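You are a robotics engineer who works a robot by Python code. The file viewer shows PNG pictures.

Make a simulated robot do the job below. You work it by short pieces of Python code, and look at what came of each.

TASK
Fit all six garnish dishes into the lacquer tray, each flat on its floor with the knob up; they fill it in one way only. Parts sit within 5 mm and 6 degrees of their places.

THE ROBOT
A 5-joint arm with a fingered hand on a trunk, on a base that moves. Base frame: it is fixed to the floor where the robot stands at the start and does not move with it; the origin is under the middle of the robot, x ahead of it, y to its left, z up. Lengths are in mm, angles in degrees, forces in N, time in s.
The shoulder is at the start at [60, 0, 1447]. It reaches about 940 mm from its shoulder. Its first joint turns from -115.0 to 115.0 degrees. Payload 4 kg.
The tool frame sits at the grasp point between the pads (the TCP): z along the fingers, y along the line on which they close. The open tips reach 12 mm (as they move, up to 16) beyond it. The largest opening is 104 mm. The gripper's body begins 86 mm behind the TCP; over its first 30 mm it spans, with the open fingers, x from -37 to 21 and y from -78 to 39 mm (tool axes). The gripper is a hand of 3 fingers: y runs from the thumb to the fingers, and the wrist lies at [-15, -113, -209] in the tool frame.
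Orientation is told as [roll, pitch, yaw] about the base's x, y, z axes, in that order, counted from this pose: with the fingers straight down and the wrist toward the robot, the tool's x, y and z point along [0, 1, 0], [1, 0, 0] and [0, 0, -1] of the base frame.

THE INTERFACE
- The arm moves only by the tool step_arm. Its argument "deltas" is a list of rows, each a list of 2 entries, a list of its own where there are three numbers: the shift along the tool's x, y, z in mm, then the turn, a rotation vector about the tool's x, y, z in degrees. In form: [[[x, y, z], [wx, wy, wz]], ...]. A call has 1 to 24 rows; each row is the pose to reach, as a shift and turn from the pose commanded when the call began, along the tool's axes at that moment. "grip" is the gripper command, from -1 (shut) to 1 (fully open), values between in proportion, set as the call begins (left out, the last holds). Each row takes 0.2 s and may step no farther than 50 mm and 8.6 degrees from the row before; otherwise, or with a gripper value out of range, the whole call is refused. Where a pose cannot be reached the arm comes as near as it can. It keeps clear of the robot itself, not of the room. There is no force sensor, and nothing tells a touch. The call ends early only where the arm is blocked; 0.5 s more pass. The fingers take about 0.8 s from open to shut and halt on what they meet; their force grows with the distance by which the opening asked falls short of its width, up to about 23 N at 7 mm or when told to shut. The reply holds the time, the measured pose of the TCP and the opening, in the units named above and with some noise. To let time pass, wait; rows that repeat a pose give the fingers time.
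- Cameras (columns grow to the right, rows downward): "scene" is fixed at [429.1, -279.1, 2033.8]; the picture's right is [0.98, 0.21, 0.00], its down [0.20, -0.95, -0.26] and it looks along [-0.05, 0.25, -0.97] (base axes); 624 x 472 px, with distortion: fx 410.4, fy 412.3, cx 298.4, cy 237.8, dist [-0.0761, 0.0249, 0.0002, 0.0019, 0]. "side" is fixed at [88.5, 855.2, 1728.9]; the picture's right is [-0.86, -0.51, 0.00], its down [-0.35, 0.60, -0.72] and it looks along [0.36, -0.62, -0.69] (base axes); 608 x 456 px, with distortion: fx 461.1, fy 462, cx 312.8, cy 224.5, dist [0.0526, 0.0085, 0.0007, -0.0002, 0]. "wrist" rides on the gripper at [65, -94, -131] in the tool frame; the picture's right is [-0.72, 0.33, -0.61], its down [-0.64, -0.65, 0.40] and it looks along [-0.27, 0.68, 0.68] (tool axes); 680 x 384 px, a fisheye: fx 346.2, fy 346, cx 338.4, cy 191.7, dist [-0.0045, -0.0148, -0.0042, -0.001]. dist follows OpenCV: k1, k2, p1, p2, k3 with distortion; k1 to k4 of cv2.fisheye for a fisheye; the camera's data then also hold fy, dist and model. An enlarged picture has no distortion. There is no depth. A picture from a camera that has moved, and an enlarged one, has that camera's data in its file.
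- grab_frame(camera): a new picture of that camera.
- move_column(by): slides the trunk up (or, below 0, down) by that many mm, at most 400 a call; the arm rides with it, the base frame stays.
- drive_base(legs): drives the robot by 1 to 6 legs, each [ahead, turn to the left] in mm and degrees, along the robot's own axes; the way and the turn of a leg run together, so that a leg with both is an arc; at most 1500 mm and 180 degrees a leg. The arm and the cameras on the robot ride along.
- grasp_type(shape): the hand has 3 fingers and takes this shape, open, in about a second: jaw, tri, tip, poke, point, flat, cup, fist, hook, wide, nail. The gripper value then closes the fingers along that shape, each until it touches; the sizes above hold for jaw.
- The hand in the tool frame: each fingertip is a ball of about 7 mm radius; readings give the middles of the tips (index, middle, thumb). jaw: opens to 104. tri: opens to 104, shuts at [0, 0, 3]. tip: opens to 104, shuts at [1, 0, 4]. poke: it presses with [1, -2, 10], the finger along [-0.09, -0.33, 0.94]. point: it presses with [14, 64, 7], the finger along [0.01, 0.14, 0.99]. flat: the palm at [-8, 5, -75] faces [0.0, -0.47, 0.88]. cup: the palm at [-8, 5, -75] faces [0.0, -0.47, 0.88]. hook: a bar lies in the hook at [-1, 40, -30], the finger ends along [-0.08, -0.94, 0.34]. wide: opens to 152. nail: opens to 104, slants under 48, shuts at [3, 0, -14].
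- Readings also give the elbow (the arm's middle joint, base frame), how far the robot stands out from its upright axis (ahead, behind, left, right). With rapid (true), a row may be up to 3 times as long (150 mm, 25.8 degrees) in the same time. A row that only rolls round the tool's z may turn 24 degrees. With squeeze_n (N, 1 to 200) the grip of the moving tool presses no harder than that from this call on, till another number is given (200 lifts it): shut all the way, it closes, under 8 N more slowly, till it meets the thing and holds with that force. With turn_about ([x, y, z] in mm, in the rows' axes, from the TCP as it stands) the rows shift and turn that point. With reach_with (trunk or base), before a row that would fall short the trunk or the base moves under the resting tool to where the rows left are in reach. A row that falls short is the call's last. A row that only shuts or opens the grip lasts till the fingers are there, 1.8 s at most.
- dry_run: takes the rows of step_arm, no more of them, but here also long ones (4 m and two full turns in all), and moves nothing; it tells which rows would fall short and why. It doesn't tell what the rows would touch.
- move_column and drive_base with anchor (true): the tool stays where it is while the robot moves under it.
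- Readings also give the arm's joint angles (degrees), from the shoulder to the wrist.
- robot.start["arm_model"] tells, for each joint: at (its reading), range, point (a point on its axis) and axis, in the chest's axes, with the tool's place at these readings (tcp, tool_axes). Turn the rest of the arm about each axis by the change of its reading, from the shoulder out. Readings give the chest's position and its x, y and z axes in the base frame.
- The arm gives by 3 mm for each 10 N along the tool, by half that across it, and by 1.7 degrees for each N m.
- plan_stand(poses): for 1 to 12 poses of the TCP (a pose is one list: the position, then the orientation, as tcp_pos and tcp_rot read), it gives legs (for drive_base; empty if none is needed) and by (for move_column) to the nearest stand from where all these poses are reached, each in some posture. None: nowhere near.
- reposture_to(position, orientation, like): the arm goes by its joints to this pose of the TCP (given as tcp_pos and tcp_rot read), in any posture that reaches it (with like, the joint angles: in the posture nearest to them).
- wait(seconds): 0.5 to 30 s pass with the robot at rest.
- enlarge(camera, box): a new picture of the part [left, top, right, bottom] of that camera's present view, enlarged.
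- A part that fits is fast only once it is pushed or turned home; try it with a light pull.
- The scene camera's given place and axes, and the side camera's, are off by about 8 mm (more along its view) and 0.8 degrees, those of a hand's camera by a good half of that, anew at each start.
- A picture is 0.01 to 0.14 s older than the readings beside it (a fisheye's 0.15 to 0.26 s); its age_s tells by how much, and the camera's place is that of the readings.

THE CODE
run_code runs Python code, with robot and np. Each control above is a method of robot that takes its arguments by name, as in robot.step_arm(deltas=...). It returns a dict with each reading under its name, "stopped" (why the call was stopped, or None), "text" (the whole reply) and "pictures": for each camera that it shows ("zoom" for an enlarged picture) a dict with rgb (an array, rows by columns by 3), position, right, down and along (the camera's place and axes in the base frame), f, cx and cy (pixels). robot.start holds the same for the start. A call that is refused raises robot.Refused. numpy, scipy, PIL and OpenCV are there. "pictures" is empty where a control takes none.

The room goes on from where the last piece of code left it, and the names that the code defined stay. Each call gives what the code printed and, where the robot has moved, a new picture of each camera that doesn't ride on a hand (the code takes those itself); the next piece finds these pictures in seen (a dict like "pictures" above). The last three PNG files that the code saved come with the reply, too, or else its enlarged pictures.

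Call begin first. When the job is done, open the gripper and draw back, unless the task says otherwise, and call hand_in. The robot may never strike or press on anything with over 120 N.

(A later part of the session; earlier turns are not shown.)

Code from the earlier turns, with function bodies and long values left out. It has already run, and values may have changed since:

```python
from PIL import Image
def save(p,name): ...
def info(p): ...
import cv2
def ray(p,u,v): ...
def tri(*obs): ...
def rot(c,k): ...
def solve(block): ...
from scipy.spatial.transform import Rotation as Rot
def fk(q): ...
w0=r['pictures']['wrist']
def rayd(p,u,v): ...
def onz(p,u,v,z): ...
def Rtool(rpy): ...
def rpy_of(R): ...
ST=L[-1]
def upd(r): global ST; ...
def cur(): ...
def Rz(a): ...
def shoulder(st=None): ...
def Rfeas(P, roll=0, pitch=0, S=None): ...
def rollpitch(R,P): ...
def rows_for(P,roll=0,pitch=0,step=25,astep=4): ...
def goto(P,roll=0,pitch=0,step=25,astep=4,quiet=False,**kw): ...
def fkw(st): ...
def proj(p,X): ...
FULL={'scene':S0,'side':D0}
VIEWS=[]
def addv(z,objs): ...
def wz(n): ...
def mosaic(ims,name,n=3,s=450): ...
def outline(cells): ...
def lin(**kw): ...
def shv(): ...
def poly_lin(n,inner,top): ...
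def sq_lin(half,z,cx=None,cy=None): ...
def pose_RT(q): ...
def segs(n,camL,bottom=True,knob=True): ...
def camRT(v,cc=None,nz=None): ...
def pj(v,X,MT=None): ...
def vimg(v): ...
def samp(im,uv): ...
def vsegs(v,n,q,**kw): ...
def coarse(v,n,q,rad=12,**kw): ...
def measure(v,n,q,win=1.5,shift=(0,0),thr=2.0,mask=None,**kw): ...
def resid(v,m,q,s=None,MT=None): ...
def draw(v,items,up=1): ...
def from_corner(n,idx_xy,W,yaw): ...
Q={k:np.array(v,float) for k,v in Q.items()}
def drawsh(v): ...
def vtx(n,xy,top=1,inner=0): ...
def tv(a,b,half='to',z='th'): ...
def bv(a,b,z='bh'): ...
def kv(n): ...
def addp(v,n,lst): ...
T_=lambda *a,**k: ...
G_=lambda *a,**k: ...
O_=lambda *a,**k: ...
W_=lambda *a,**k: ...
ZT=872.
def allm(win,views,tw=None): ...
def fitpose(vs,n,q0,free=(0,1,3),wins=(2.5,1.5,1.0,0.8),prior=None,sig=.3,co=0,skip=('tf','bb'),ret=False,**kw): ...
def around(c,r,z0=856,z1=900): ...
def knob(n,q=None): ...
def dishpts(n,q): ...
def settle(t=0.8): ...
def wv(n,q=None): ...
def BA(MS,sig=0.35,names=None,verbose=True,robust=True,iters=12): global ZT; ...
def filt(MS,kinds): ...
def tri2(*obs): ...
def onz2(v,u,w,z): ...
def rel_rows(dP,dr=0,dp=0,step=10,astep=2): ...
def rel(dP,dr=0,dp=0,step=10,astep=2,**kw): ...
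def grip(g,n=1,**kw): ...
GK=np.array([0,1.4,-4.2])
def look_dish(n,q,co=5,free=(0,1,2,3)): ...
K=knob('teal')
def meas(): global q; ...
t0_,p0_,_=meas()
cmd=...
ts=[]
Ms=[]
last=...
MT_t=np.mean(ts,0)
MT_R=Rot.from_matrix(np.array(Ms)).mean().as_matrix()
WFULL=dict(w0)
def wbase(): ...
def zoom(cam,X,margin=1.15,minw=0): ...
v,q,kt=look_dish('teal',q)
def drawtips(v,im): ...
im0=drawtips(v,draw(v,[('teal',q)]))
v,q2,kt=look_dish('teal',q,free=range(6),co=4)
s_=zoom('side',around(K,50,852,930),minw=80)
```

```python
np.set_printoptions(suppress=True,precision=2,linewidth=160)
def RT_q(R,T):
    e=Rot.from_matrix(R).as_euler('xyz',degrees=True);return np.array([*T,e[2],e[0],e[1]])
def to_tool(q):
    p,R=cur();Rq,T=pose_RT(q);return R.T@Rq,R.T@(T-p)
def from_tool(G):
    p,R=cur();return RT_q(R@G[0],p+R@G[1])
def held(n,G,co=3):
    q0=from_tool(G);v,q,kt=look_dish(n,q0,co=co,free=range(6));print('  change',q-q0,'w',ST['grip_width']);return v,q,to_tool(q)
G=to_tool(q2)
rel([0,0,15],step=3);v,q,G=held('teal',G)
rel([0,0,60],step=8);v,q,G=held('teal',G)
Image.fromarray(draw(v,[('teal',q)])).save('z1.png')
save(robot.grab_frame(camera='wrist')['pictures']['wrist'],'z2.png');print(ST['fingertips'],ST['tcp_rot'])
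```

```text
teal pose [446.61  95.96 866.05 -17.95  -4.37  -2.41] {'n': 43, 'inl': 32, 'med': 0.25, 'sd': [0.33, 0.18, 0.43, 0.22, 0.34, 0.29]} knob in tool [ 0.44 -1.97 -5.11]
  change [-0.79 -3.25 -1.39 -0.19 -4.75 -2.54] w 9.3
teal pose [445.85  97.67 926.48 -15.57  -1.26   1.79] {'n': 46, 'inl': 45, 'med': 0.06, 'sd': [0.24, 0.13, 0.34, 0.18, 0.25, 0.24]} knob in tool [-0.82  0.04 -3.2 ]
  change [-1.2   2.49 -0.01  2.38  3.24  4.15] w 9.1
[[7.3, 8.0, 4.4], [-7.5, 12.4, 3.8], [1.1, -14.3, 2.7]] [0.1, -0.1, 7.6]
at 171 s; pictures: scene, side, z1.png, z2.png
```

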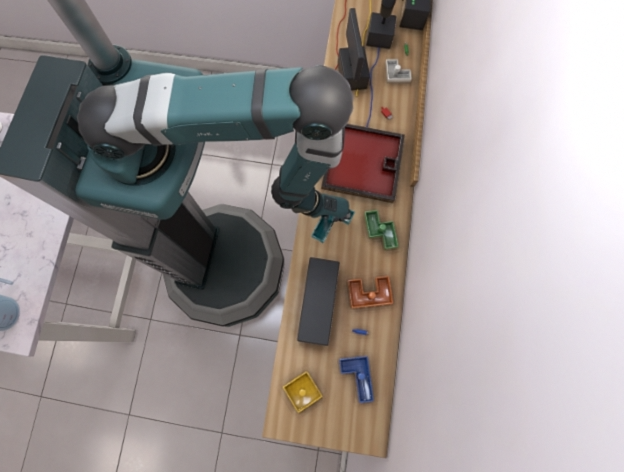

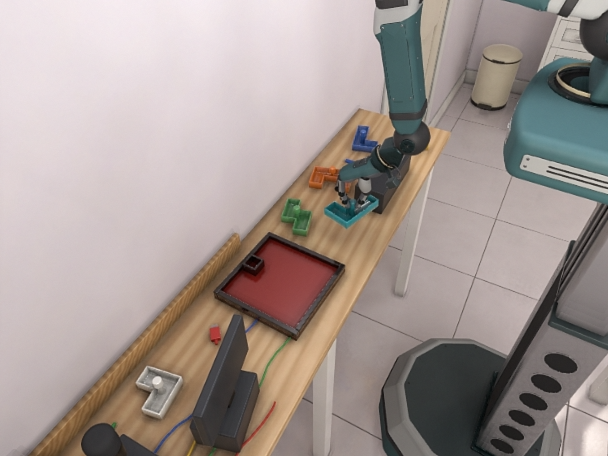

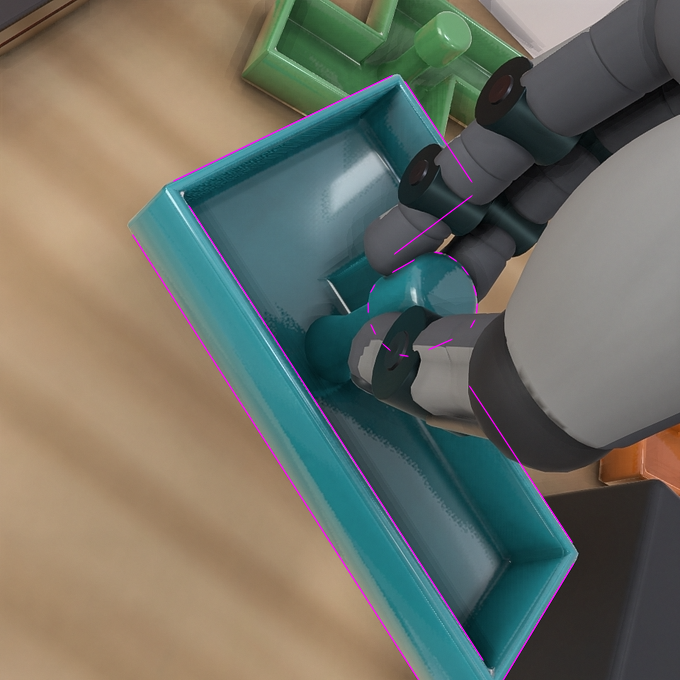

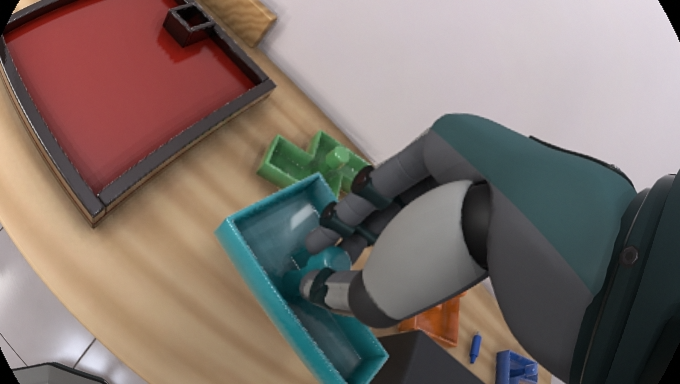

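```python
HANDPOLY=np.array([(296,288),(303,272),(325,265),(303,250),(304,232),(318,222),(320,203),(338,196),(350,188),(350,170),(368,160),(420,128),(440,110),(480,112),(680,150),(680,384),(500,384),(470,300),(400,322),(370,333),(345,316),(320,313),(300,302)],float)
def handmask(v):
    if v['cam']!='wrist': return None
    if '_hm' not in v:
        H,W=v['rgb'].shape[:2];m0=np.zeros((384,680),np.uint8);cv2.fillPoly(m0,[HANDPOLY.astype(np.int32)],1);m0=cv2.dilate(m0,np.ones((3,3),np.uint8))
        U,V=np.meshgrid(np.arange(0,W,4),np.arange(0,H,4));d=np.stack([(U-v['cx'])/v['f'],(V-v['cy'])/v['f'],np.ones(U.shape)],-1).reshape(-1,3)
        b=dict(WFULL);b.update(position=np.zeros(3),right=[1,0,0],down=[0,1,0],along=[0,0,1]);uv=proj(b,d)
        m=m0[np.clip(uv[:,1].round().astype(int),0,383),np.clip(uv[:,0].round().astype(int),0,679)].reshape(U.shape)
        v['_hm']=cv2.resize(m,(W,H),interpolation=cv2.INTER_NEAREST)>0
    return v['_hm']
def fit_held(v,n,q0):
    best=None
    for co,wins in [(0,(1.5,1,.8)),(3,(2.5,2,1.5,1,.8)),(0,(4,3,2.5,2,1.5,1,.8))]:
        q=np.array(q0)
        if co: q,inf=fitpose([v],n,q,free=range(6),co=co,wins=wins[:1],prior=[3,3,3,4,4,4.])
        q,inf=fitpose([v],n,q,free=range(6),wins=wins,mask=handmask(v),prior=[5,5,5,6,6,6.])
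        if best is None or inf['inl']>best[1]['inl']: best=(q,inf)
        if inf['inl']>=.93*inf['n'] and inf['med']<.1 and inf['n']>=.9*len([1 for u in (vsegs(v,n,q)[1]+vsegs(v,n,q)[2])/2 if 5<u[0]<675 and 5<u[1]<675 and not handmask(v)[int(u[1]),int(u[0])]]): break
    return best
def held(n,G,t=0.8):
    settle(t);q0=from_tool(G);v=zoom('wrist',dishpts(n,q0),1.2);q,inf=fit_held(v,n,q0);p,R=cur()
    print(n,q,'change',q-q0,inf['inl'],'/',inf['n'],inf['med'],'knob',R.T@(knob(n,q)-p),'w',ST['grip_width']);return v,q,to_tool(q)
for t in (0.5,3,5): v,q,G=held('teal',G,t)
im=draw(v,[('teal',q)]);im[handmask(v)]//=2;Image.fromarray(im).save('z1.png')
```

```text
teal [445.88  97.57 926.51 -15.62  -1.36   1.76] change [ 0.03  0.    0.02 -0.05 -0.09 -0.03] 34 / 34 0.06 knob [-0.74  0.05 -3.28] w 9.1
teal [445.85  97.57 926.55 -15.61  -1.33   1.79] change [-0.03  0.    0.05  0.01  0.03  0.02] 33 / 33 0.06 knob [-0.77  0.04 -3.3 ] w 9.1
teal [447.72  98.   927.62 -17.78   0.38   0.97] change [ 1.87  0.43  1.07 -2.17  1.71 -0.82] 34 / 34 0.07 knob [-1.32 -0.32 -3.61] w 9.9
at 180 s; pictures: scene, side, z1.png
```

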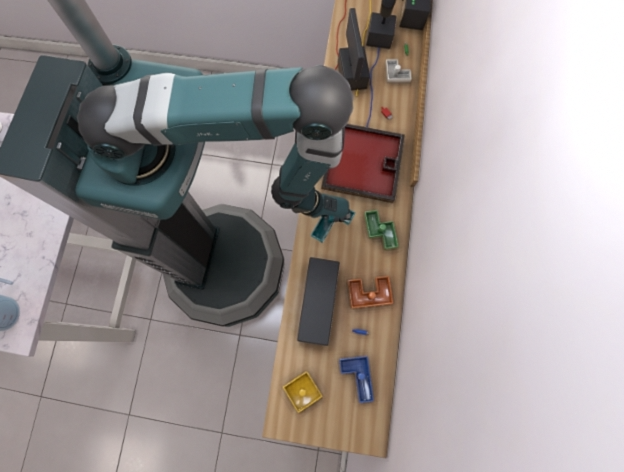

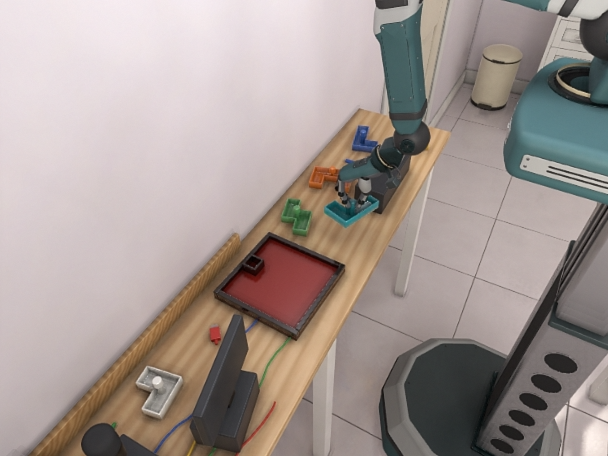

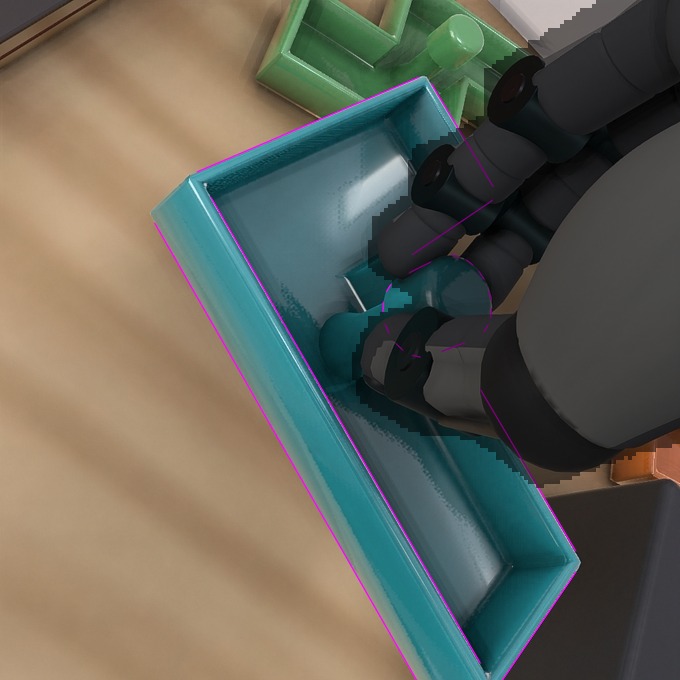

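```python
for i in range(14):
    v,q,G=held('teal',G,1.0);print('     ',ST['clock'],ST['fingertips'])
```

```text
teal [447.61  98.02 927.81 -17.7    0.54   1.01] change [-0.11  0.02  0.18  0.08  0.16  0.04] 32 / 32 0.06 knob [-1.42 -0.4  -3.7 ] w 9.9
      180.8 [[8.0, 7.3, 2.9], [-10.1, 11.8, 3.4], [1.1, -14.3, 2.7]]
teal [447.26  97.58 927.57 -17.26   0.02   1.14] change [-0.35 -0.44 -0.24  0.44 -0.52  0.13] 32 / 32 0.04 knob [-1.54 -0.32 -3.72] w 9.8
      181.8 [[7.8, 7.3, 4.3], [-10.1, 11.8, 3.4], [1.1, -14.3, 2.7]]
teal [447.38  97.56 927.35 -17.35  -0.16   1.09] change [ 0.12 -0.02 -0.22 -0.1  -0.18 -0.05] 33 / 33 0.05 knob [-1.43 -0.23 -3.6 ] w 9.8
      182.8 [[7.8, 7.3, 4.3], [-10.1, 11.8, 3.4], [1.1, -14.3, 2.7]]
teal [445.94  97.31 927.43 -14.63   0.09   1.23] change [-1.44 -0.25  0.08  2.73  0.25  0.14] 33 / 33 0.06 knob [-1.92 -0.2  -3.53] w 9.8
      183.8 [[6.9, 5.9, 3.4], [-10.1, 11.8, 3.4], [-0.9, -14.3, 2.8]]
teal [445.93  97.4  927.44 -14.62   0.1    1.23] change [-0.01 -0.01  0.01  0.01  0.01  0.  ] 33 / 33 0.07 knob [-1.93 -0.21 -3.54] w 9.8
      184.8 [[6.9, 5.9, 3.4], [-10.1, 11.8, 3.4], [-0.9, -14.3, 2.8]]
teal [444.59  97.96 927.64 -12.57   0.59   1.4 ] change [-1.33  0.66  0.19  2.06  0.49  0.16] 36 / 36 0.07 knob [-1.6  -0.35 -3.45] w 9.8
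      185.8 [[6.9, 5.9, 3.4], [-8.0, 10.3, 4.3], [-1.2, -14.5, 2.1]]
teal [445.56  98.01 927.7  -14.38   0.68   1.41] change [ 0.97  0.05  0.07 -1.82  0.09  0.01] 33 / 33 0.06 knob [-1.64 -0.4  -3.47] w 9.9
      186.8 [[6.9, 5.9, 3.4], [-8.5, 10.4, 4.2], [-1.2, -14.5, 2.1]]
teal [445.62  98.01 927.63 -14.42   0.65   1.39] change [ 0.06  0.   -0.07 -0.04 -0.03 -0.02] 33 / 33 0.08 knob [-1.62 -0.37 -3.42] w 9.9
      187.8 [[6.9, 5.9, 3.4], [-8.5, 10.4, 4.2], [-1.2, -14.5, 2.1]]
teal [445.62  98.   927.63 -14.42   0.65   1.39] change [-0. -0. -0.  0. -0.  0.] 33 / 33 0.08 knob [-1.62 -0.37 -3.41] w 9.9
      188.8 [[6.9, 5.9, 3.4], [-8.5, 10.4, 4.2], [-1.2, -14.5, 2.1]]
teal [445.58  98.01 927.66 -14.4    0.66   1.41] change [-0.04  0.01  0.03  0.02  0.02  0.02] 33 / 33 0.07 knob [-1.63 -0.38 -3.43] w 9.9
      189.8 [[6.9, 5.9, 3.4], [-8.5, 10.4, 4.2], [-1.2, -14.5, 2.1]]
teal [446.59  97.53 927.07 -17.02  -0.68   1.1 ] change [ 1.01 -0.48 -0.58 -2.61 -1.34 -0.31] 34 / 34 0.06 knob [-1.04 -0.66 -3.6 ] w 11.2
      190.8 [[6.9, 5.9, 3.4], [-8.2, 10.7, 2.8], [0.3, -15.2, 1.8]]
teal [446.41  96.77 926.33 -17.01  -1.93   1.25] change [-0.17 -0.76 -0.74  0.   -1.25  0.15] 33 / 33 0.07 knob [-0.96 -0.42 -3.47] w 9.7
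      191.8 [[8.7, 6.3, 3.6], [-9.7, 10.9, 2.9], [0.3, -15.2, 1.8]]
teal [446.43  96.86 926.31 -17.02  -1.95   1.25] change [ 0.01 -0.01 -0.02 -0.01 -0.02 -0.01] 33 / 33 0.06 knob [-0.95 -0.41 -3.46] w 9.7
      192.8 [[8.7, 6.3, 3.6], [-9.7, 10.9, 2.9], [0.3, -15.2, 1.8]]
teal [446.43  96.86 926.31 -17.03  -1.95   1.24] change [ 0.  0. -0. -0. -0. -0.] 33 / 33 0.06 knob [-0.95 -0.41 -3.46] w 9.6
      193.8 [[9.4, 6.2, 4.0], [-9.7, 10.9, 2.9], [0.3, -15.2, 1.8]]
at 194 s; pictures: scene, side, 428_zoom.png, 430_zoom.png, 432_zoom.png
```

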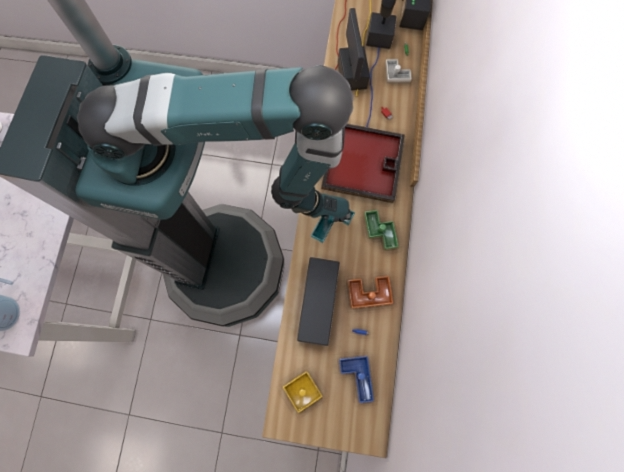

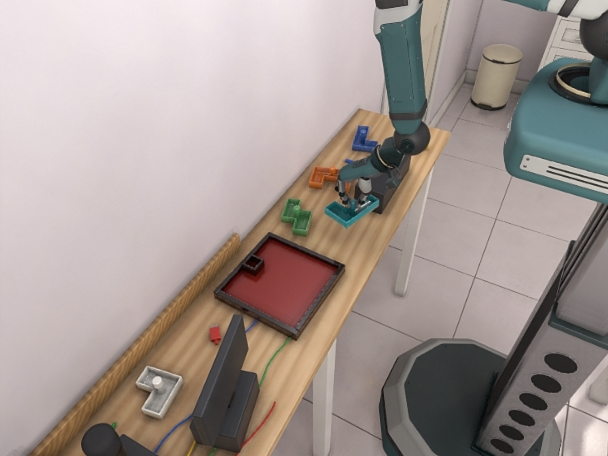

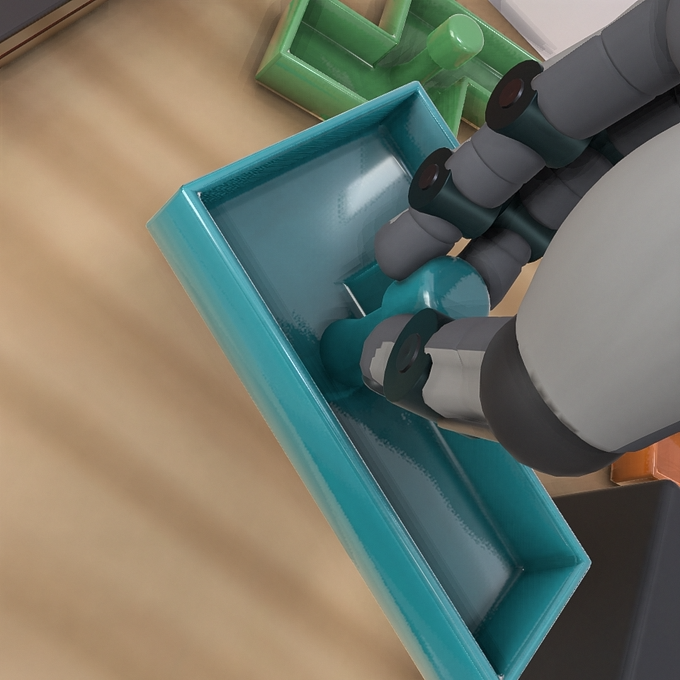

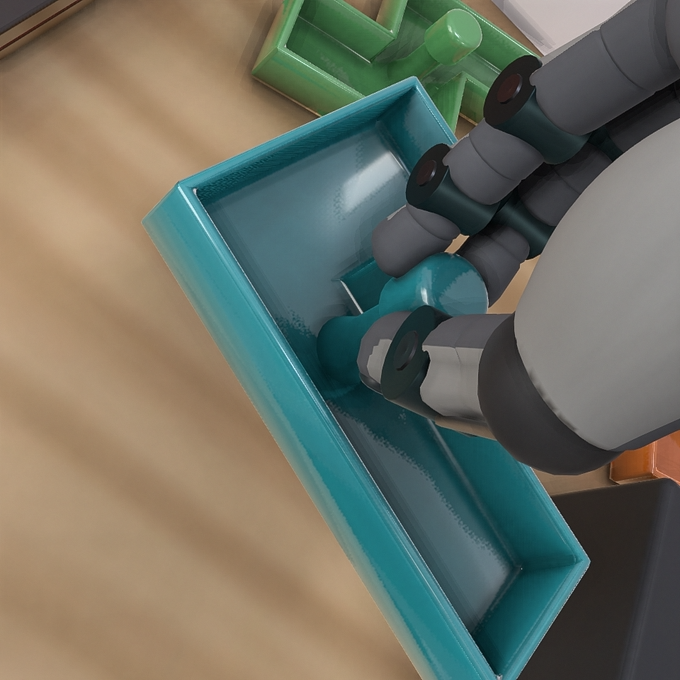

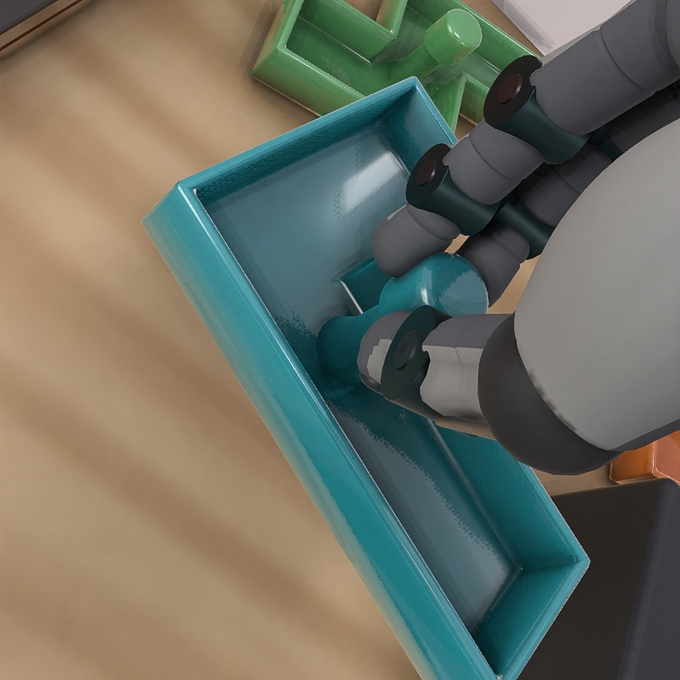

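```python
def held(n,G,t=0.8,quiet=False):
    if t: settle(t)
    q0=from_tool(G);v=zoom('wrist',dishpts(n,q0),1.2);q,inf=fit_held(v,n,q0);p,R=cur()
    if not quiet: print(n,q,'change',q-q0,inf['inl'],'/',inf['n'],inf['med'],'knob',R.T@(knob(n,q)-p),'w',ST['grip_width'])
    return v,q,to_tool(q)
def watch(n,G,N=10,t=1.0):
    out=[]
    for i in range(N):
        v,q,G=held(n,G,t,quiet=True);p,R=cur();out.append([*q[3:],*(R.T@(knob(n,q)-p)),ST['grip_width']])
    print(np.array(out).T);print(ST['fingertips']);return v,q,G
rel([0,0,-67],step=6);v,q,G=held('teal',G)
print('6 N');grip(-1,squeeze_n=6);v,q,G=watch('teal',G)
print('full');grip(-1,squeeze_n=200);v,q,G=watch('teal',G)
Image.fromarray(draw(v,[('teal',q)])).save('z1.png')
```

```text
teal [444.75  96.15 859.08 -15.8   -2.01   1.48] change [-0.68 -0.11 -0.23  1.23 -0.06  0.23] 33 / 33 0.03 knob [-1.09 -0.29 -3.22] w 9.6
6 N
[[-14.07 -14.22 -15.6  -15.59 -15.59 -15.59 -15.59 -15.59 -15.59 -15.59]
 [  1.     0.7    0.26   0.27   0.28   0.28   0.28   0.27   0.28   0.28]
 [  0.78   0.74   1.32   1.34   1.34   1.34   1.35   1.34   1.34   1.35]
 [ -1.89  -1.69  -1.43  -1.43  -1.43  -1.43  -1.43  -1.43  -1.43  -1.43]
 [ -0.25  -0.56  -0.4   -0.42  -0.42  -0.43  -0.42  -0.42  -0.42  -0.42]
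 [ -1.92  -2.57  -2.72  -2.76  -2.76  -2.76  -2.76  -2.76  -2.76  -2.76]
 [  9.1    9.1    9.1    9.1    9.1    9.1    9.1    9.1    9.1    9.1 ]]
[[8.7, 6.6, 3.6], [-9.2, 11.6, 3.9], [-0.1, -15.0, 2.3]]
full
[[-17.27  -8.06 -12.69 -17.23 -20.07  -8.9   -8.17 -17.41 -15.82 -25.68]
 [ -0.78   1.87   0.15  -4.93  -1.09   0.31   4.22   4.88   3.17   1.08]
 [  3.8    2.64   4.     7.51   4.91   3.54   4.06   8.64   8.51   7.26]
 [ -2.6   -3.05  -2.14  -1.66  -2.55  -3.68  -7.73  -7.39  -8.99  -7.46]
 [  1.25  -0.26   0.88   6.68   0.42   0.66   0.25  -0.26   2.56   2.4 ]
 [ -3.02  -2.15  -2.62   1.2    0.5   -1.48   2.62  -0.67   2.78   1.15]
 [  5.4    4.8    4.9    4.5    5.1    6.2    5.1    2.9    2.9    3.3 ]]
[[5.4, -4.1, 0.7], [-10.0, 12.5, 4.7], [-1.1, -12.0, 2.8]]
at 219 s; pictures: scene, side, z1.png
```

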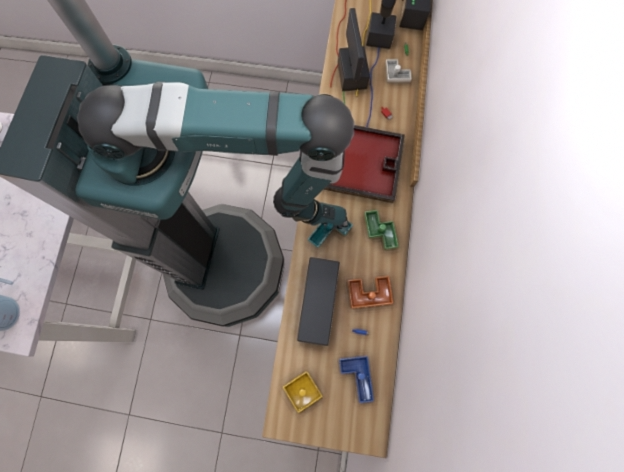

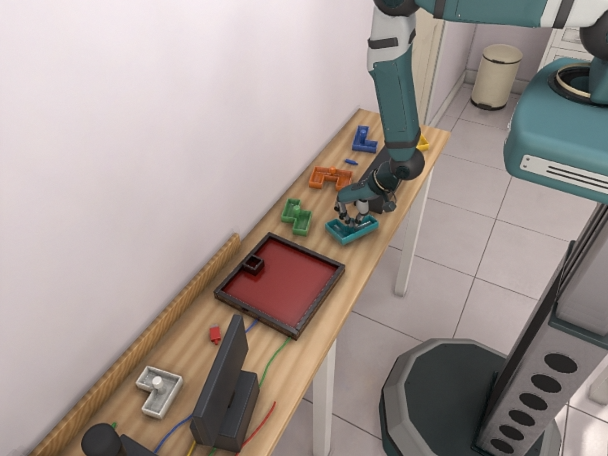

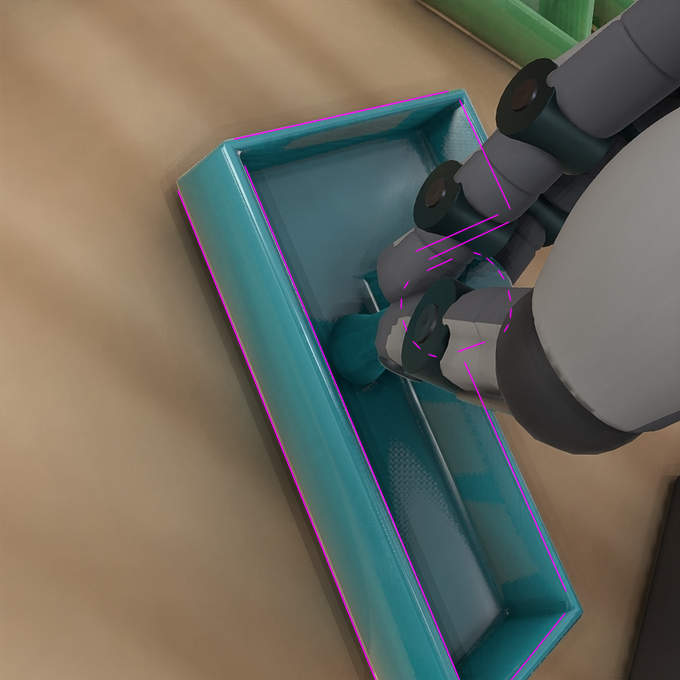

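```python
grip(-1,squeeze_n=3);settle(.5)
grip(-0.3,n=2);settle()
print(ST['fingertips'],ST['tcp_pos'])
q0=q.copy();q0[2]=ZT;q0[4:]=0
v=zoom('wrist',dishpts('teal',q0),1.3)
best=None
for dy in (-8,-4,0,4,8):
    qq,inf=fitpose([v],'teal',q0+[0,0,0,dy,0,0],free=(0,1,2,3),co=8,wins=(3,2.5,1.5,1,.8))
    if best is None or inf['inl']>best[1]['inl']: best=(qq,inf)
q=best[0];print(best);Q['teal']=q.copy()
Image.fromarray(draw(v,[('teal',q)])).save('z1.png')
```

```text
[[9.0, 24.7, 4.2], [-8.4, 24.6, 3.1], [-0.9, -27.4, 2.5]] [445.3, 67.6, 899.4]
(array([450.45,  91.7 , 851.92, -24.34,   0.  ,   0.  ]), {'n': 51, 'inl': 49, 'med': 0.04, 'sd': [0.21, 0.1, 0.3, 0.11]})
at 222 s; pictures: scene, side, z1.png
```

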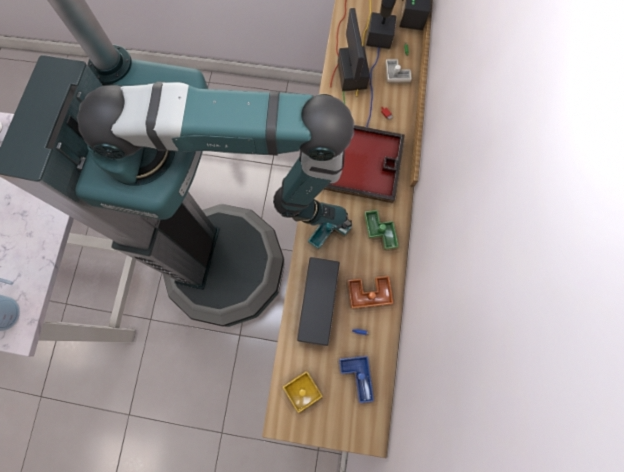

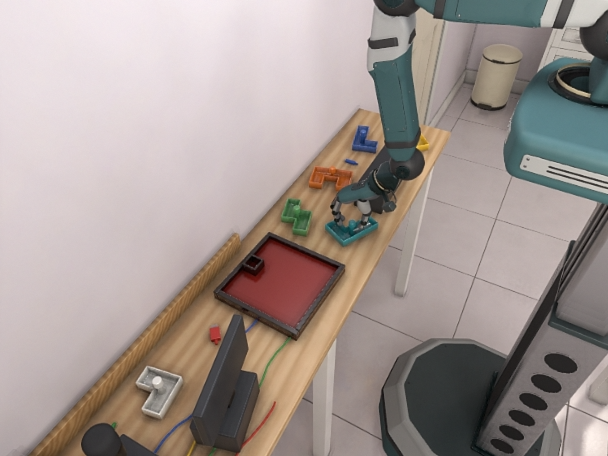

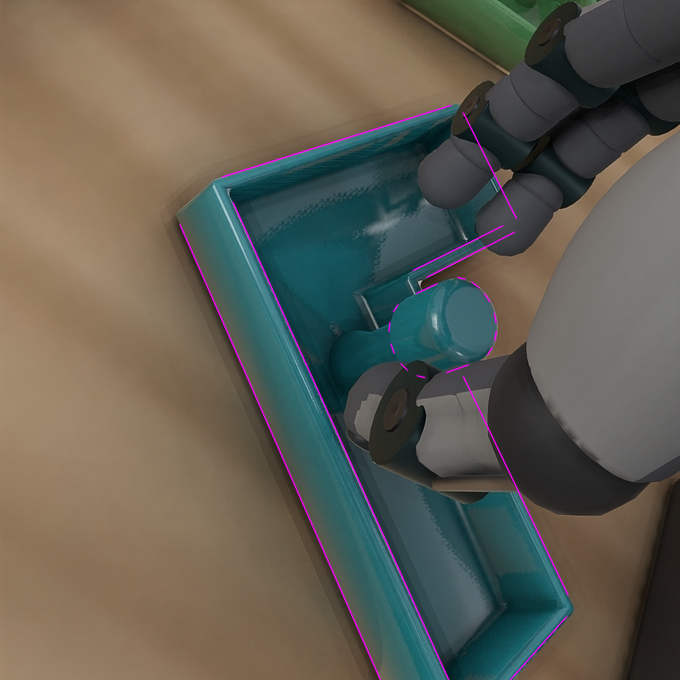

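```python
GK=np.array([-0.5,-0.3,-4.2])
v,q,kt=look_dish('teal',q);rel(cur()[1]@(kt-GK),step=4)
v,q,kt=look_dish('teal',q)
grip(-1,n=2,squeeze_n=4);settle(1);print(ST['grip_width'],ST['fingertips'])
v,q,G=held('teal',to_tool(q))
rel([0,0,10],step=2);v,q,G=held('teal',G)
v,q,G=watch('teal',G,12)
Image.fromarray(draw(v,[('teal',q)])).save('z1.png')
```

```text
teal pose [450.41  91.7  851.97 -24.34   0.     0.  ] {'n': 51, 'inl': 48, 'med': 0.05, 'sd': [0.21, 0.1, 0.31, 0.11]} knob in tool [-6.3  -1.42  4.7 ]
teal pose [451.16  91.6  852.29 -24.41   0.     0.  ] {'n': 52, 'inl': 48, 'med': 0.04, 'sd': [0.2, 0.1, 0.29, 0.12]} knob in tool [-0.41 -0.92 -3.6 ]
10.0 [[8.7, 7.4, 3.9], [-7.9, 11.1, 5.1], [0.0, -16.3, 2.4]]
teal [449.34  91.04 852.61 -24.64  -0.15   0.05] change [-1.82 -0.56  0.32 -0.23 -0.15  0.05] 33 / 33 0.04 knob [-0.92 -1.25 -4.89] w 10.0
teal [450.27  92.07 862.26 -26.77   0.47   1.34] change [ 0.73  0.32 -0.24 -2.14  0.61  1.29] 32 / 32 0.03 knob [-1.23 -1.03 -4.15] w 8.8
[[-26.77 -25.14 -25.2  -25.2  -25.2  -25.2  -25.2  -25.22 -26.69 -26.69 -25.07 -25.06]
 [  0.47  -0.63  -0.78  -0.77  -0.79  -0.77  -0.78  -0.79  -0.62  -0.61  -0.39  -0.38]
 [  1.34   1.99   1.92   1.92   1.92   1.93   1.93   1.91   1.33   1.33   0.84   0.86]
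 [ -1.23  -1.39  -1.32  -1.32  -1.32  -1.32  -1.32  -1.31  -1.07  -1.05  -1.31  -1.33]
 [ -1.06  -0.98  -1.15  -1.15  -1.15  -1.15  -1.15  -1.15  -1.36  -1.35  -1.44  -1.44]
 [ -4.14  -4.27  -4.6   -4.6   -4.6   -4.6   -4.6   -4.6   -4.53  -4.51  -4.37  -4.38]
 [  8.8   10.6   10.6   10.6   10.6   10.6   10.6   10.5   10.5   10.5   10.    10.  ]]
[[8.7, 7.4, 3.9], [-8.8, 10.8, 4.5], [0.5, -16.5, 3.2]]
at 243 s; pictures: scene, side, z1.png
```

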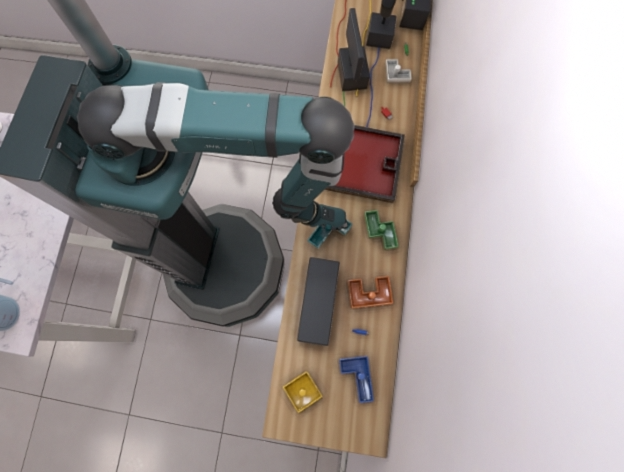

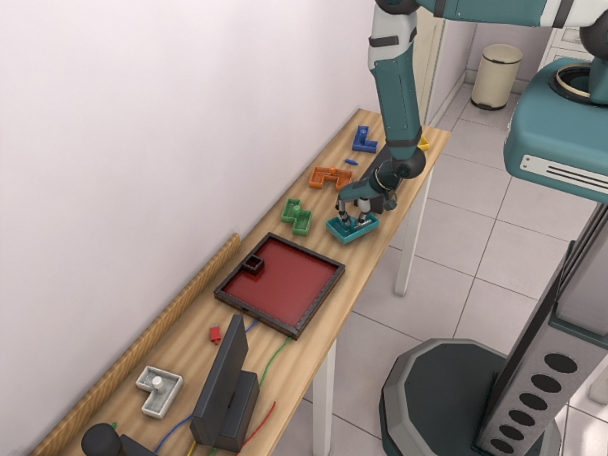

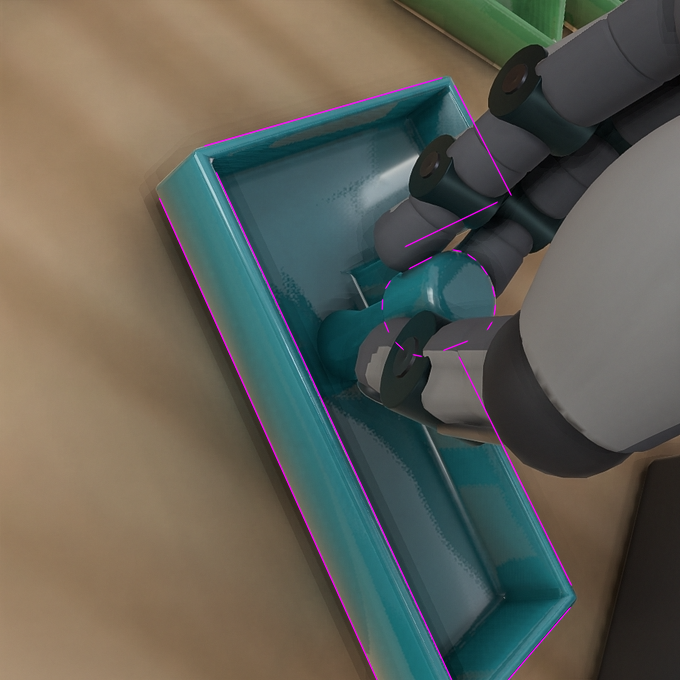

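```python
rel([0,0,-6],step=2)
grip(-0.84,squeeze_n=6);v,q,G=watch('teal',G,14);print(q)
rel([0,0,ZT-q[2]],step=2);grip(-0.3,n=2)
rel([0,0,40],step=10);upd(robot.grasp_type(shape='jaw'));grip(-0.3)
q0=q.copy();q0[2]=ZT;q0[4:]=0
v,q,kt=look_dish('teal',q0)
GK=np.array([-2.5,-0.3,-4.2])
rel(cur()[1]@(kt-GK),step=6);v,q,kt=look_dish('teal',q)
grip(-1,n=2,squeeze_n=5);settle(1);print(ST['grip_width'],ST['fingertips'])
v,q,G=held('teal',to_tool(q))
rel([0,0,6],step=2);v,q,G=held('teal',G)
v,q,G=watch('teal',G,14)
Image.fromarray(draw(v,[('teal',q)])).save('z1.png')
```

```text
[[-26.24 -26.93 -26.52 -25.23 -24.62 -26.64 -26.08 -25.61 -26.99 -26.16 -28.26 -26.07 -27.32 -27.22]
 [ -1.13  -0.28  -0.59  -0.2   -0.29  -1.85  -0.36  -1.03  -0.24  -0.19  -1.64   0.04  -0.95  -0.91]
 [  2.56   1.8    2.99   1.65   1.98   1.33   1.36   2.4    1.47   3.24   1.05   2.1    2.87   3.02]
 [ -1.3   -1.58  -1.47  -1.52  -1.52  -1.16  -1.25  -1.18  -1.45  -1.62  -1.4   -1.76  -1.55  -1.55]
 [ -0.81  -1.25  -0.92  -0.91  -1.07  -0.88  -1.37  -1.01  -1.19  -1.21  -1.12  -1.03  -1.09  -1.04]
 [ -4.11  -3.84  -3.81  -3.73  -3.81  -3.62  -3.72  -3.44  -3.51  -3.32  -3.03  -2.78  -3.38  -3.36]
 [  9.7    8.6    9.3    8.8    9.2    8.7    9.4    9.4    8.5    9.     9.3    8.9    9.9    9.9 ]]
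[[7.8, 7.7, 4.8], [-9.2, 11.2, 3.2], [-0.5, -16.1, 2.9]]
[449.33  89.87 855.72 -27.22  -0.91   3.02]
teal pose [449.7   90.99 852.02 -26.82   0.     0.  ] {'n': 51, 'inl': 51, 'med': 0.03, 'sd': [0.18, 0.09, 0.31, 0.11]} knob in tool [-1.57 -2.23 36.57]
teal pose [450.5   91.31 853.02 -26.74   0.     0.  ] {'n': 48, 'inl': 46, 'med': 0.05, 'sd': [0.21, 0.1, 0.3, 0.12]} knob in tool [-2.57  0.23 -4.15]
10.9 [[6.1, 10.1, 3.6], [-10.2, 12.7, 3.7], [0.2, -14.5, 3.3]]
teal [450.73  90.84 853.23 -26.9   -0.09   0.17] change [ 0.23 -0.46  0.21 -0.16 -0.09  0.17] 30 / 30 0.03 knob [-3.05  0.46 -4.59] w 10.9
teal [450.95  91.39 858.89 -27.4   -0.18   2.41] change [-0.93  0.06  0.36 -0.4  -0.1   2.24] 30 / 30 0.01 knob [-3.68  0.77 -4.67] w 11.6
[[-27.43 -27.43 -26.73 -26.73 -26.74 -26.74 -26.74 -26.73 -26.74 -27.9  -27.91 -27.91 -27.91 -26.11]
 [ -0.18  -0.19  -0.4   -0.4   -0.41  -0.41  -0.41  -0.4   -0.4    0.29   0.28   0.28   0.28   1.05]
 [  2.45   2.45   1.39   1.38   1.39   1.38   1.39   1.38   1.38  -0.29  -0.3   -0.3   -0.3    1.32]
 [ -3.7   -3.7   -3.42  -3.41  -3.41  -3.41  -3.41  -3.4   -3.42  -3.21  -3.19  -3.19  -3.19  -3.69]
 [  0.75   0.75   0.4    0.42   0.43   0.44   0.44   0.41   0.43   0.14   0.15   0.15   0.16   0.69]
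 [ -4.67  -4.67  -4.75  -4.76  -4.74  -4.74  -4.74  -4.75  -4.75  -4.39  -4.36  -4.36  -4.36  -4.36]
 [ 11.6   11.8   11.8   11.8   11.8   11.8   11.8   11.8   11.8   10.5   10.5   10.5   10.5   10.9 ]]
[[6.2, 10.3, 3.6], [-11.0, 13.0, 4.3], [-0.1, -13.6, 1.8]]
at 287 s; pictures: scene, side, z1.png
```

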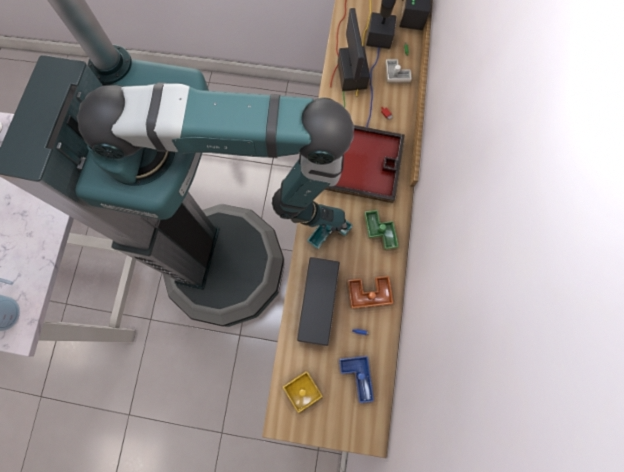

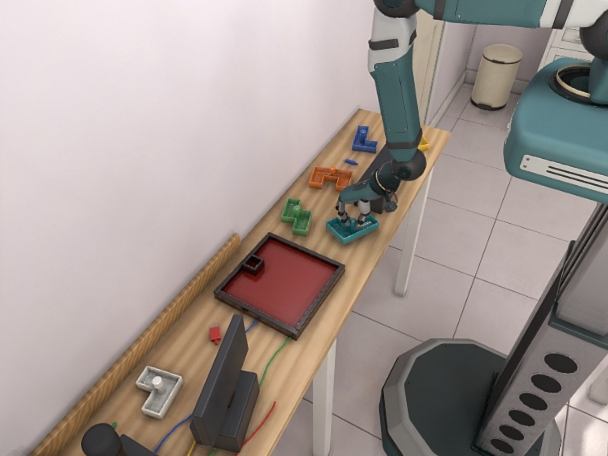

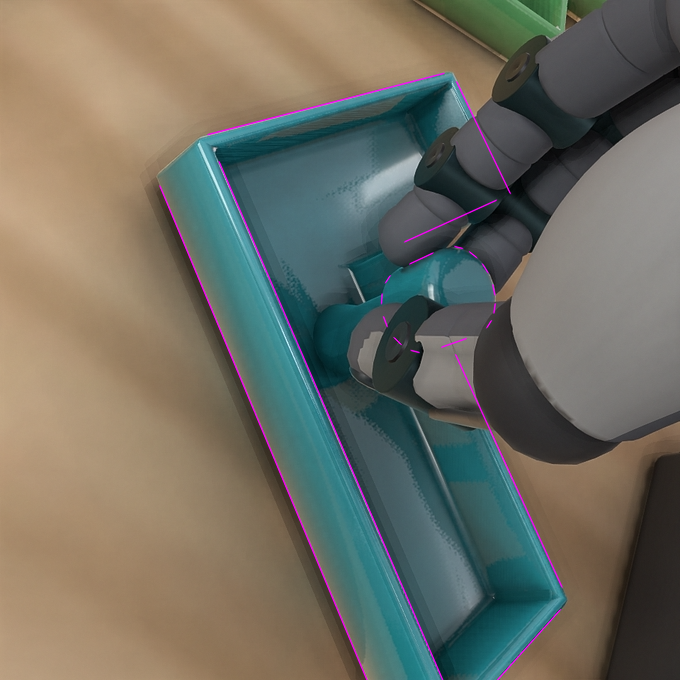

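```python
grip(-1,squeeze_n=3);v,q,G=watch('teal',G,16);print(q)
grip(-1,squeeze_n=2);v,q,G=watch('teal',G,16);print(q)
Image.fromarray(draw(v,[('teal',q)])).save('z1.png')
```

```text
[[-27.48 -27.5  -27.5  -27.5  -27.5  -27.5  -27.5  -26.04 -25.97 -25.96 -25.96 -27.75 -27.76 -27.76 -27.76 -26.33]
 [ -0.24  -0.25  -0.25  -0.25  -0.25  -0.25  -0.24  -0.17  -0.15  -0.14  -0.15   0.03   0.02   0.02   0.02  -0.04]
 [  1.09   1.08   1.09   1.09   1.09   1.09   1.09   1.01   1.01   1.01   1.01   0.75   0.75   0.75   0.75   0.78]
 [ -3.35  -3.33  -3.33  -3.33  -3.33  -3.33  -3.33  -3.55  -3.58  -3.58  -3.58  -3.32  -3.32  -3.32  -3.32  -3.53]
 [  0.65   0.68   0.68   0.69   0.68   0.68   0.68   0.64   0.65   0.65   0.65   0.41   0.41   0.41   0.41   0.46]
 [ -4.02  -4.01  -4.01  -4.    -4.01  -4.01  -4.01  -3.96  -3.96  -3.95  -3.96  -3.93  -3.92  -3.92  -3.92  -3.9 ]
 [  9.7    9.7    9.7    9.7    9.7    9.7    9.7    9.5    9.5    9.5    9.6    9.5    9.5    9.5    9.5    9.3 ]]
[[6.2, 10.3, 3.6], [-11.0, 13.0, 4.3], [-0.1, -14.3, 3.4]]
[451.18  91.16 857.94 -26.33  -0.04   0.78]
[[-26.06 -26.06 -26.06 -27.91 -27.91 -27.91 -25.16 -25.17 -27.07 -27.08 -27.08 -27.08 -27.08 -25.96 -25.96 -28.47]
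 [ -1.38  -1.43  -1.43  -1.83  -1.84  -1.83  -0.61  -0.3    1.08   1.04   1.04   1.02   1.04   0.73   0.79   0.14]
 [  1.26   1.26   1.26   1.64   1.63   1.64   2.35   2.38   1.09   1.07   1.08   1.08   1.08   3.49   3.51   1.14]
 [ -3.46  -3.44  -3.44  -3.15  -3.15  -3.15  -3.64  -3.7   -3.59  -3.57  -3.57  -3.57  -3.57  -4.27  -4.29  -3.48]
 [  0.73   0.72   0.72   0.69   0.7    0.7    0.24   0.17  -0.05  -0.05  -0.04  -0.04  -0.04   0.87   0.86   0.56]
 [ -3.86  -3.85  -3.85  -3.97  -3.97  -3.97  -4.26  -4.24  -3.76  -3.75  -3.75  -3.75  -3.75  -3.59  -3.62  -3.05]
 [  9.4    9.4    9.4   10.2   10.2   10.2   12.     9.7    9.6    9.6    9.6    9.6    9.6    9.7    9.7    7.  ]]
[[6.3, 9.8, 3.6], [-11.0, 12.8, 3.6], [0.9, -14.4, 4.6]]
[452.23  91.22 857.25 -28.47   0.14   1.14]
at 320 s; pictures: scene, side, z1.png
```

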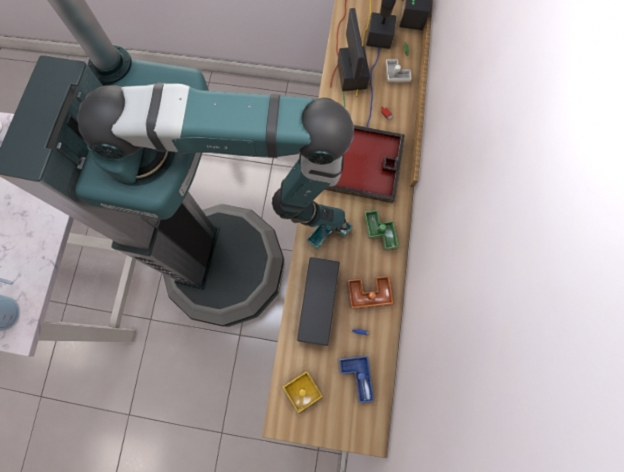

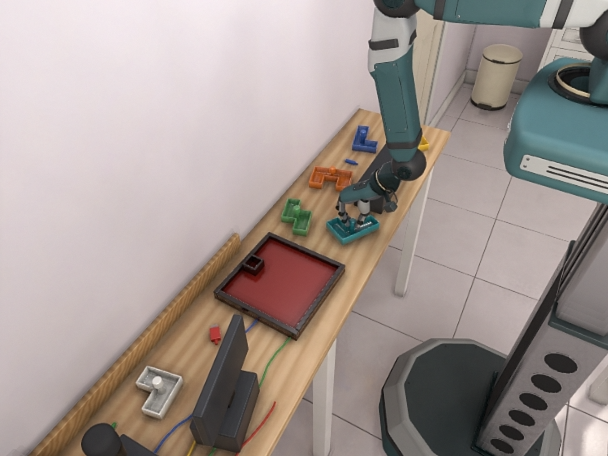

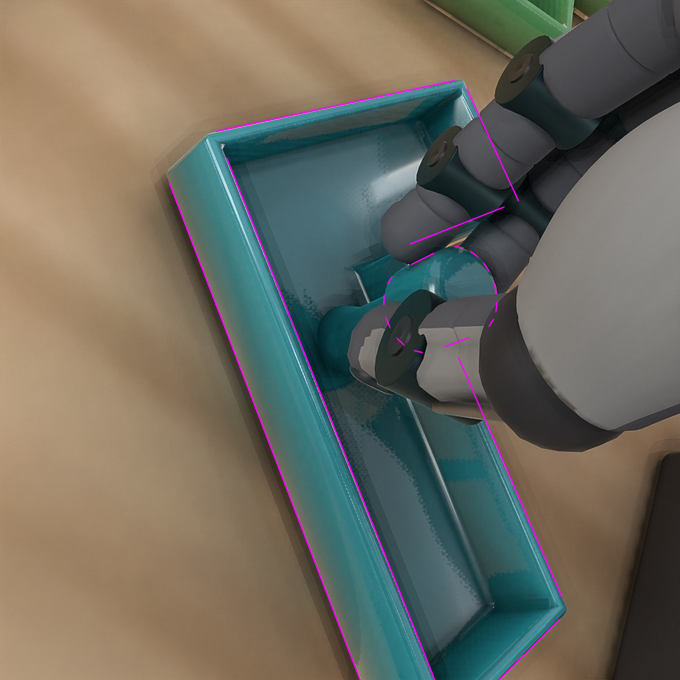

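```python
def setdown_test(q):
    rel([0,0,ZT+.5-q[2]],step=2);grip(-0.3,n=2)
    q0=q.copy();q0[2]=ZT;q0[4:]=0
    v,q,kt=look_dish('teal',q0);return q,kt
def try_grasp(q,kt,gk,force,N=16):
    rel(cur()[1]@(kt-gk),step=6);v,q,kt=look_dish('teal',q)
    grip(-1,n=2,squeeze_n=force);settle(1);print(ST['grip_width'],ST['fingertips'])
    v,q,G=held('teal',to_tool(q))
    rel([0,0,6],step=2);v,q,G=held('teal',G)
    return watch('teal',G,N)
q,kt=setdown_test(q)
v,q,G=try_grasp(q,kt,np.array([-3,0.3,-7.5]),5);im1=draw(v,[('teal',q)])
q,kt=setdown_test(q)
rel([0,0,45],step=10);upd(robot.grasp_type(shape='tip'));grip(-0.3);print(ST['fingertips'])
v,q,kt=look_dish('teal',q)
mosaic([im1,draw(v,[('teal',q)])],'z1.png',2,680)
```

```text
teal pose [451.83  88.92 851.79 -28.29   0.     0.  ] {'n': 48, 'inl': 46, 'med': 0.07, 'sd': [0.21, 0.1, 0.3, 0.12]} knob in tool [-3.29  0.35 -3.12]
teal pose [451.43  89.88 852.6  -28.39   0.     0.  ] {'n': 46, 'inl': 45, 'med': 0.06, 'sd': [0.21, 0.1, 0.31, 0.12]} knob in tool [-2.31  0.42 -6.83]
8.7 [[6.4, 11.4, 4.2], [-10.5, 15.0, 3.6], [-0.4, -13.5, 3.2]]
teal [452.62  89.42 852.98 -28.76  -0.06   0.25] change [ 1.2  -0.46  0.38 -0.37 -0.06  0.25] 31 / 31 0.03 knob [-2.91  1.65 -7.21] w 8.7
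teal [454.13  90.08 858.32 -30.47  -0.52   0.85] change [ 0.31 -0.14 -0.06 -1.71 -0.46  0.6 ] 31 / 31 0.02 knob [-2.73  1.64 -7.31] w 9.4
[[-30.49 -30.49 -30.5  -30.49 -30.48 -29.36 -29.34 -29.34 -30.18 -30.2  -30.2  -30.19 -30.19 -30.2  -30.19 -30.19]
 [ -0.54  -0.54  -0.55  -0.54  -0.52   0.73   0.76   0.76   0.03  -0.     0.     0.01   0.    -0.     0.     0.01]
 [  0.87   0.87   0.87   0.87   0.87   0.86   0.86   0.86  -0.07  -0.08  -0.08  -0.08  -0.08  -0.08  -0.07  -0.08]
 [ -2.81  -2.81  -2.81  -2.81  -2.82  -3.39  -3.42  -3.43  -3.18  -3.13  -3.13  -3.14  -3.14  -3.13  -3.14  -3.14]
 [  1.67   1.67   1.68   1.67   1.67   0.99   0.97   0.97   0.95   0.96   0.96   0.96   0.96   0.96   0.96   0.96]
 [ -7.19  -7.18  -7.18  -7.18  -7.19  -7.37  -7.38  -7.38  -7.48  -7.46  -7.46  -7.46  -7.46  -7.46  -7.46  -7.46]
 [  9.4    9.4    9.4    9.4   10.1   10.5   10.5   10.5   10.6   10.6   10.6   10.6   10.6   10.6   10.6   10.6 ]]
[[6.1, 9.9, 3.9], [-11.9, 12.4, 3.3], [-0.7, -13.2, 3.3]]
teal pose [451.98  88.64 853.07 -29.52   0.     0.  ] {'n': 46, 'inl': 45, 'med': 0.06, 'sd': [0.22, 0.1, 0.31, 0.12]} knob in tool [-3.26  0.98 -6.5 ]
[[0.0, 24.6, 2.7], [-9.7, -4.1, -47.6], [-0.3, -25.0, 2.6]]
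teal pose [453.34  89.22 853.06 -29.48   0.     0.  ] {'n': 51, 'inl': 51, 'med': 0.04, 'sd': [0.18, 0.09, 0.3, 0.1]} knob in tool [-4.01  1.87 38.51]
at 354 s; pictures: scene, side, z1.png
```

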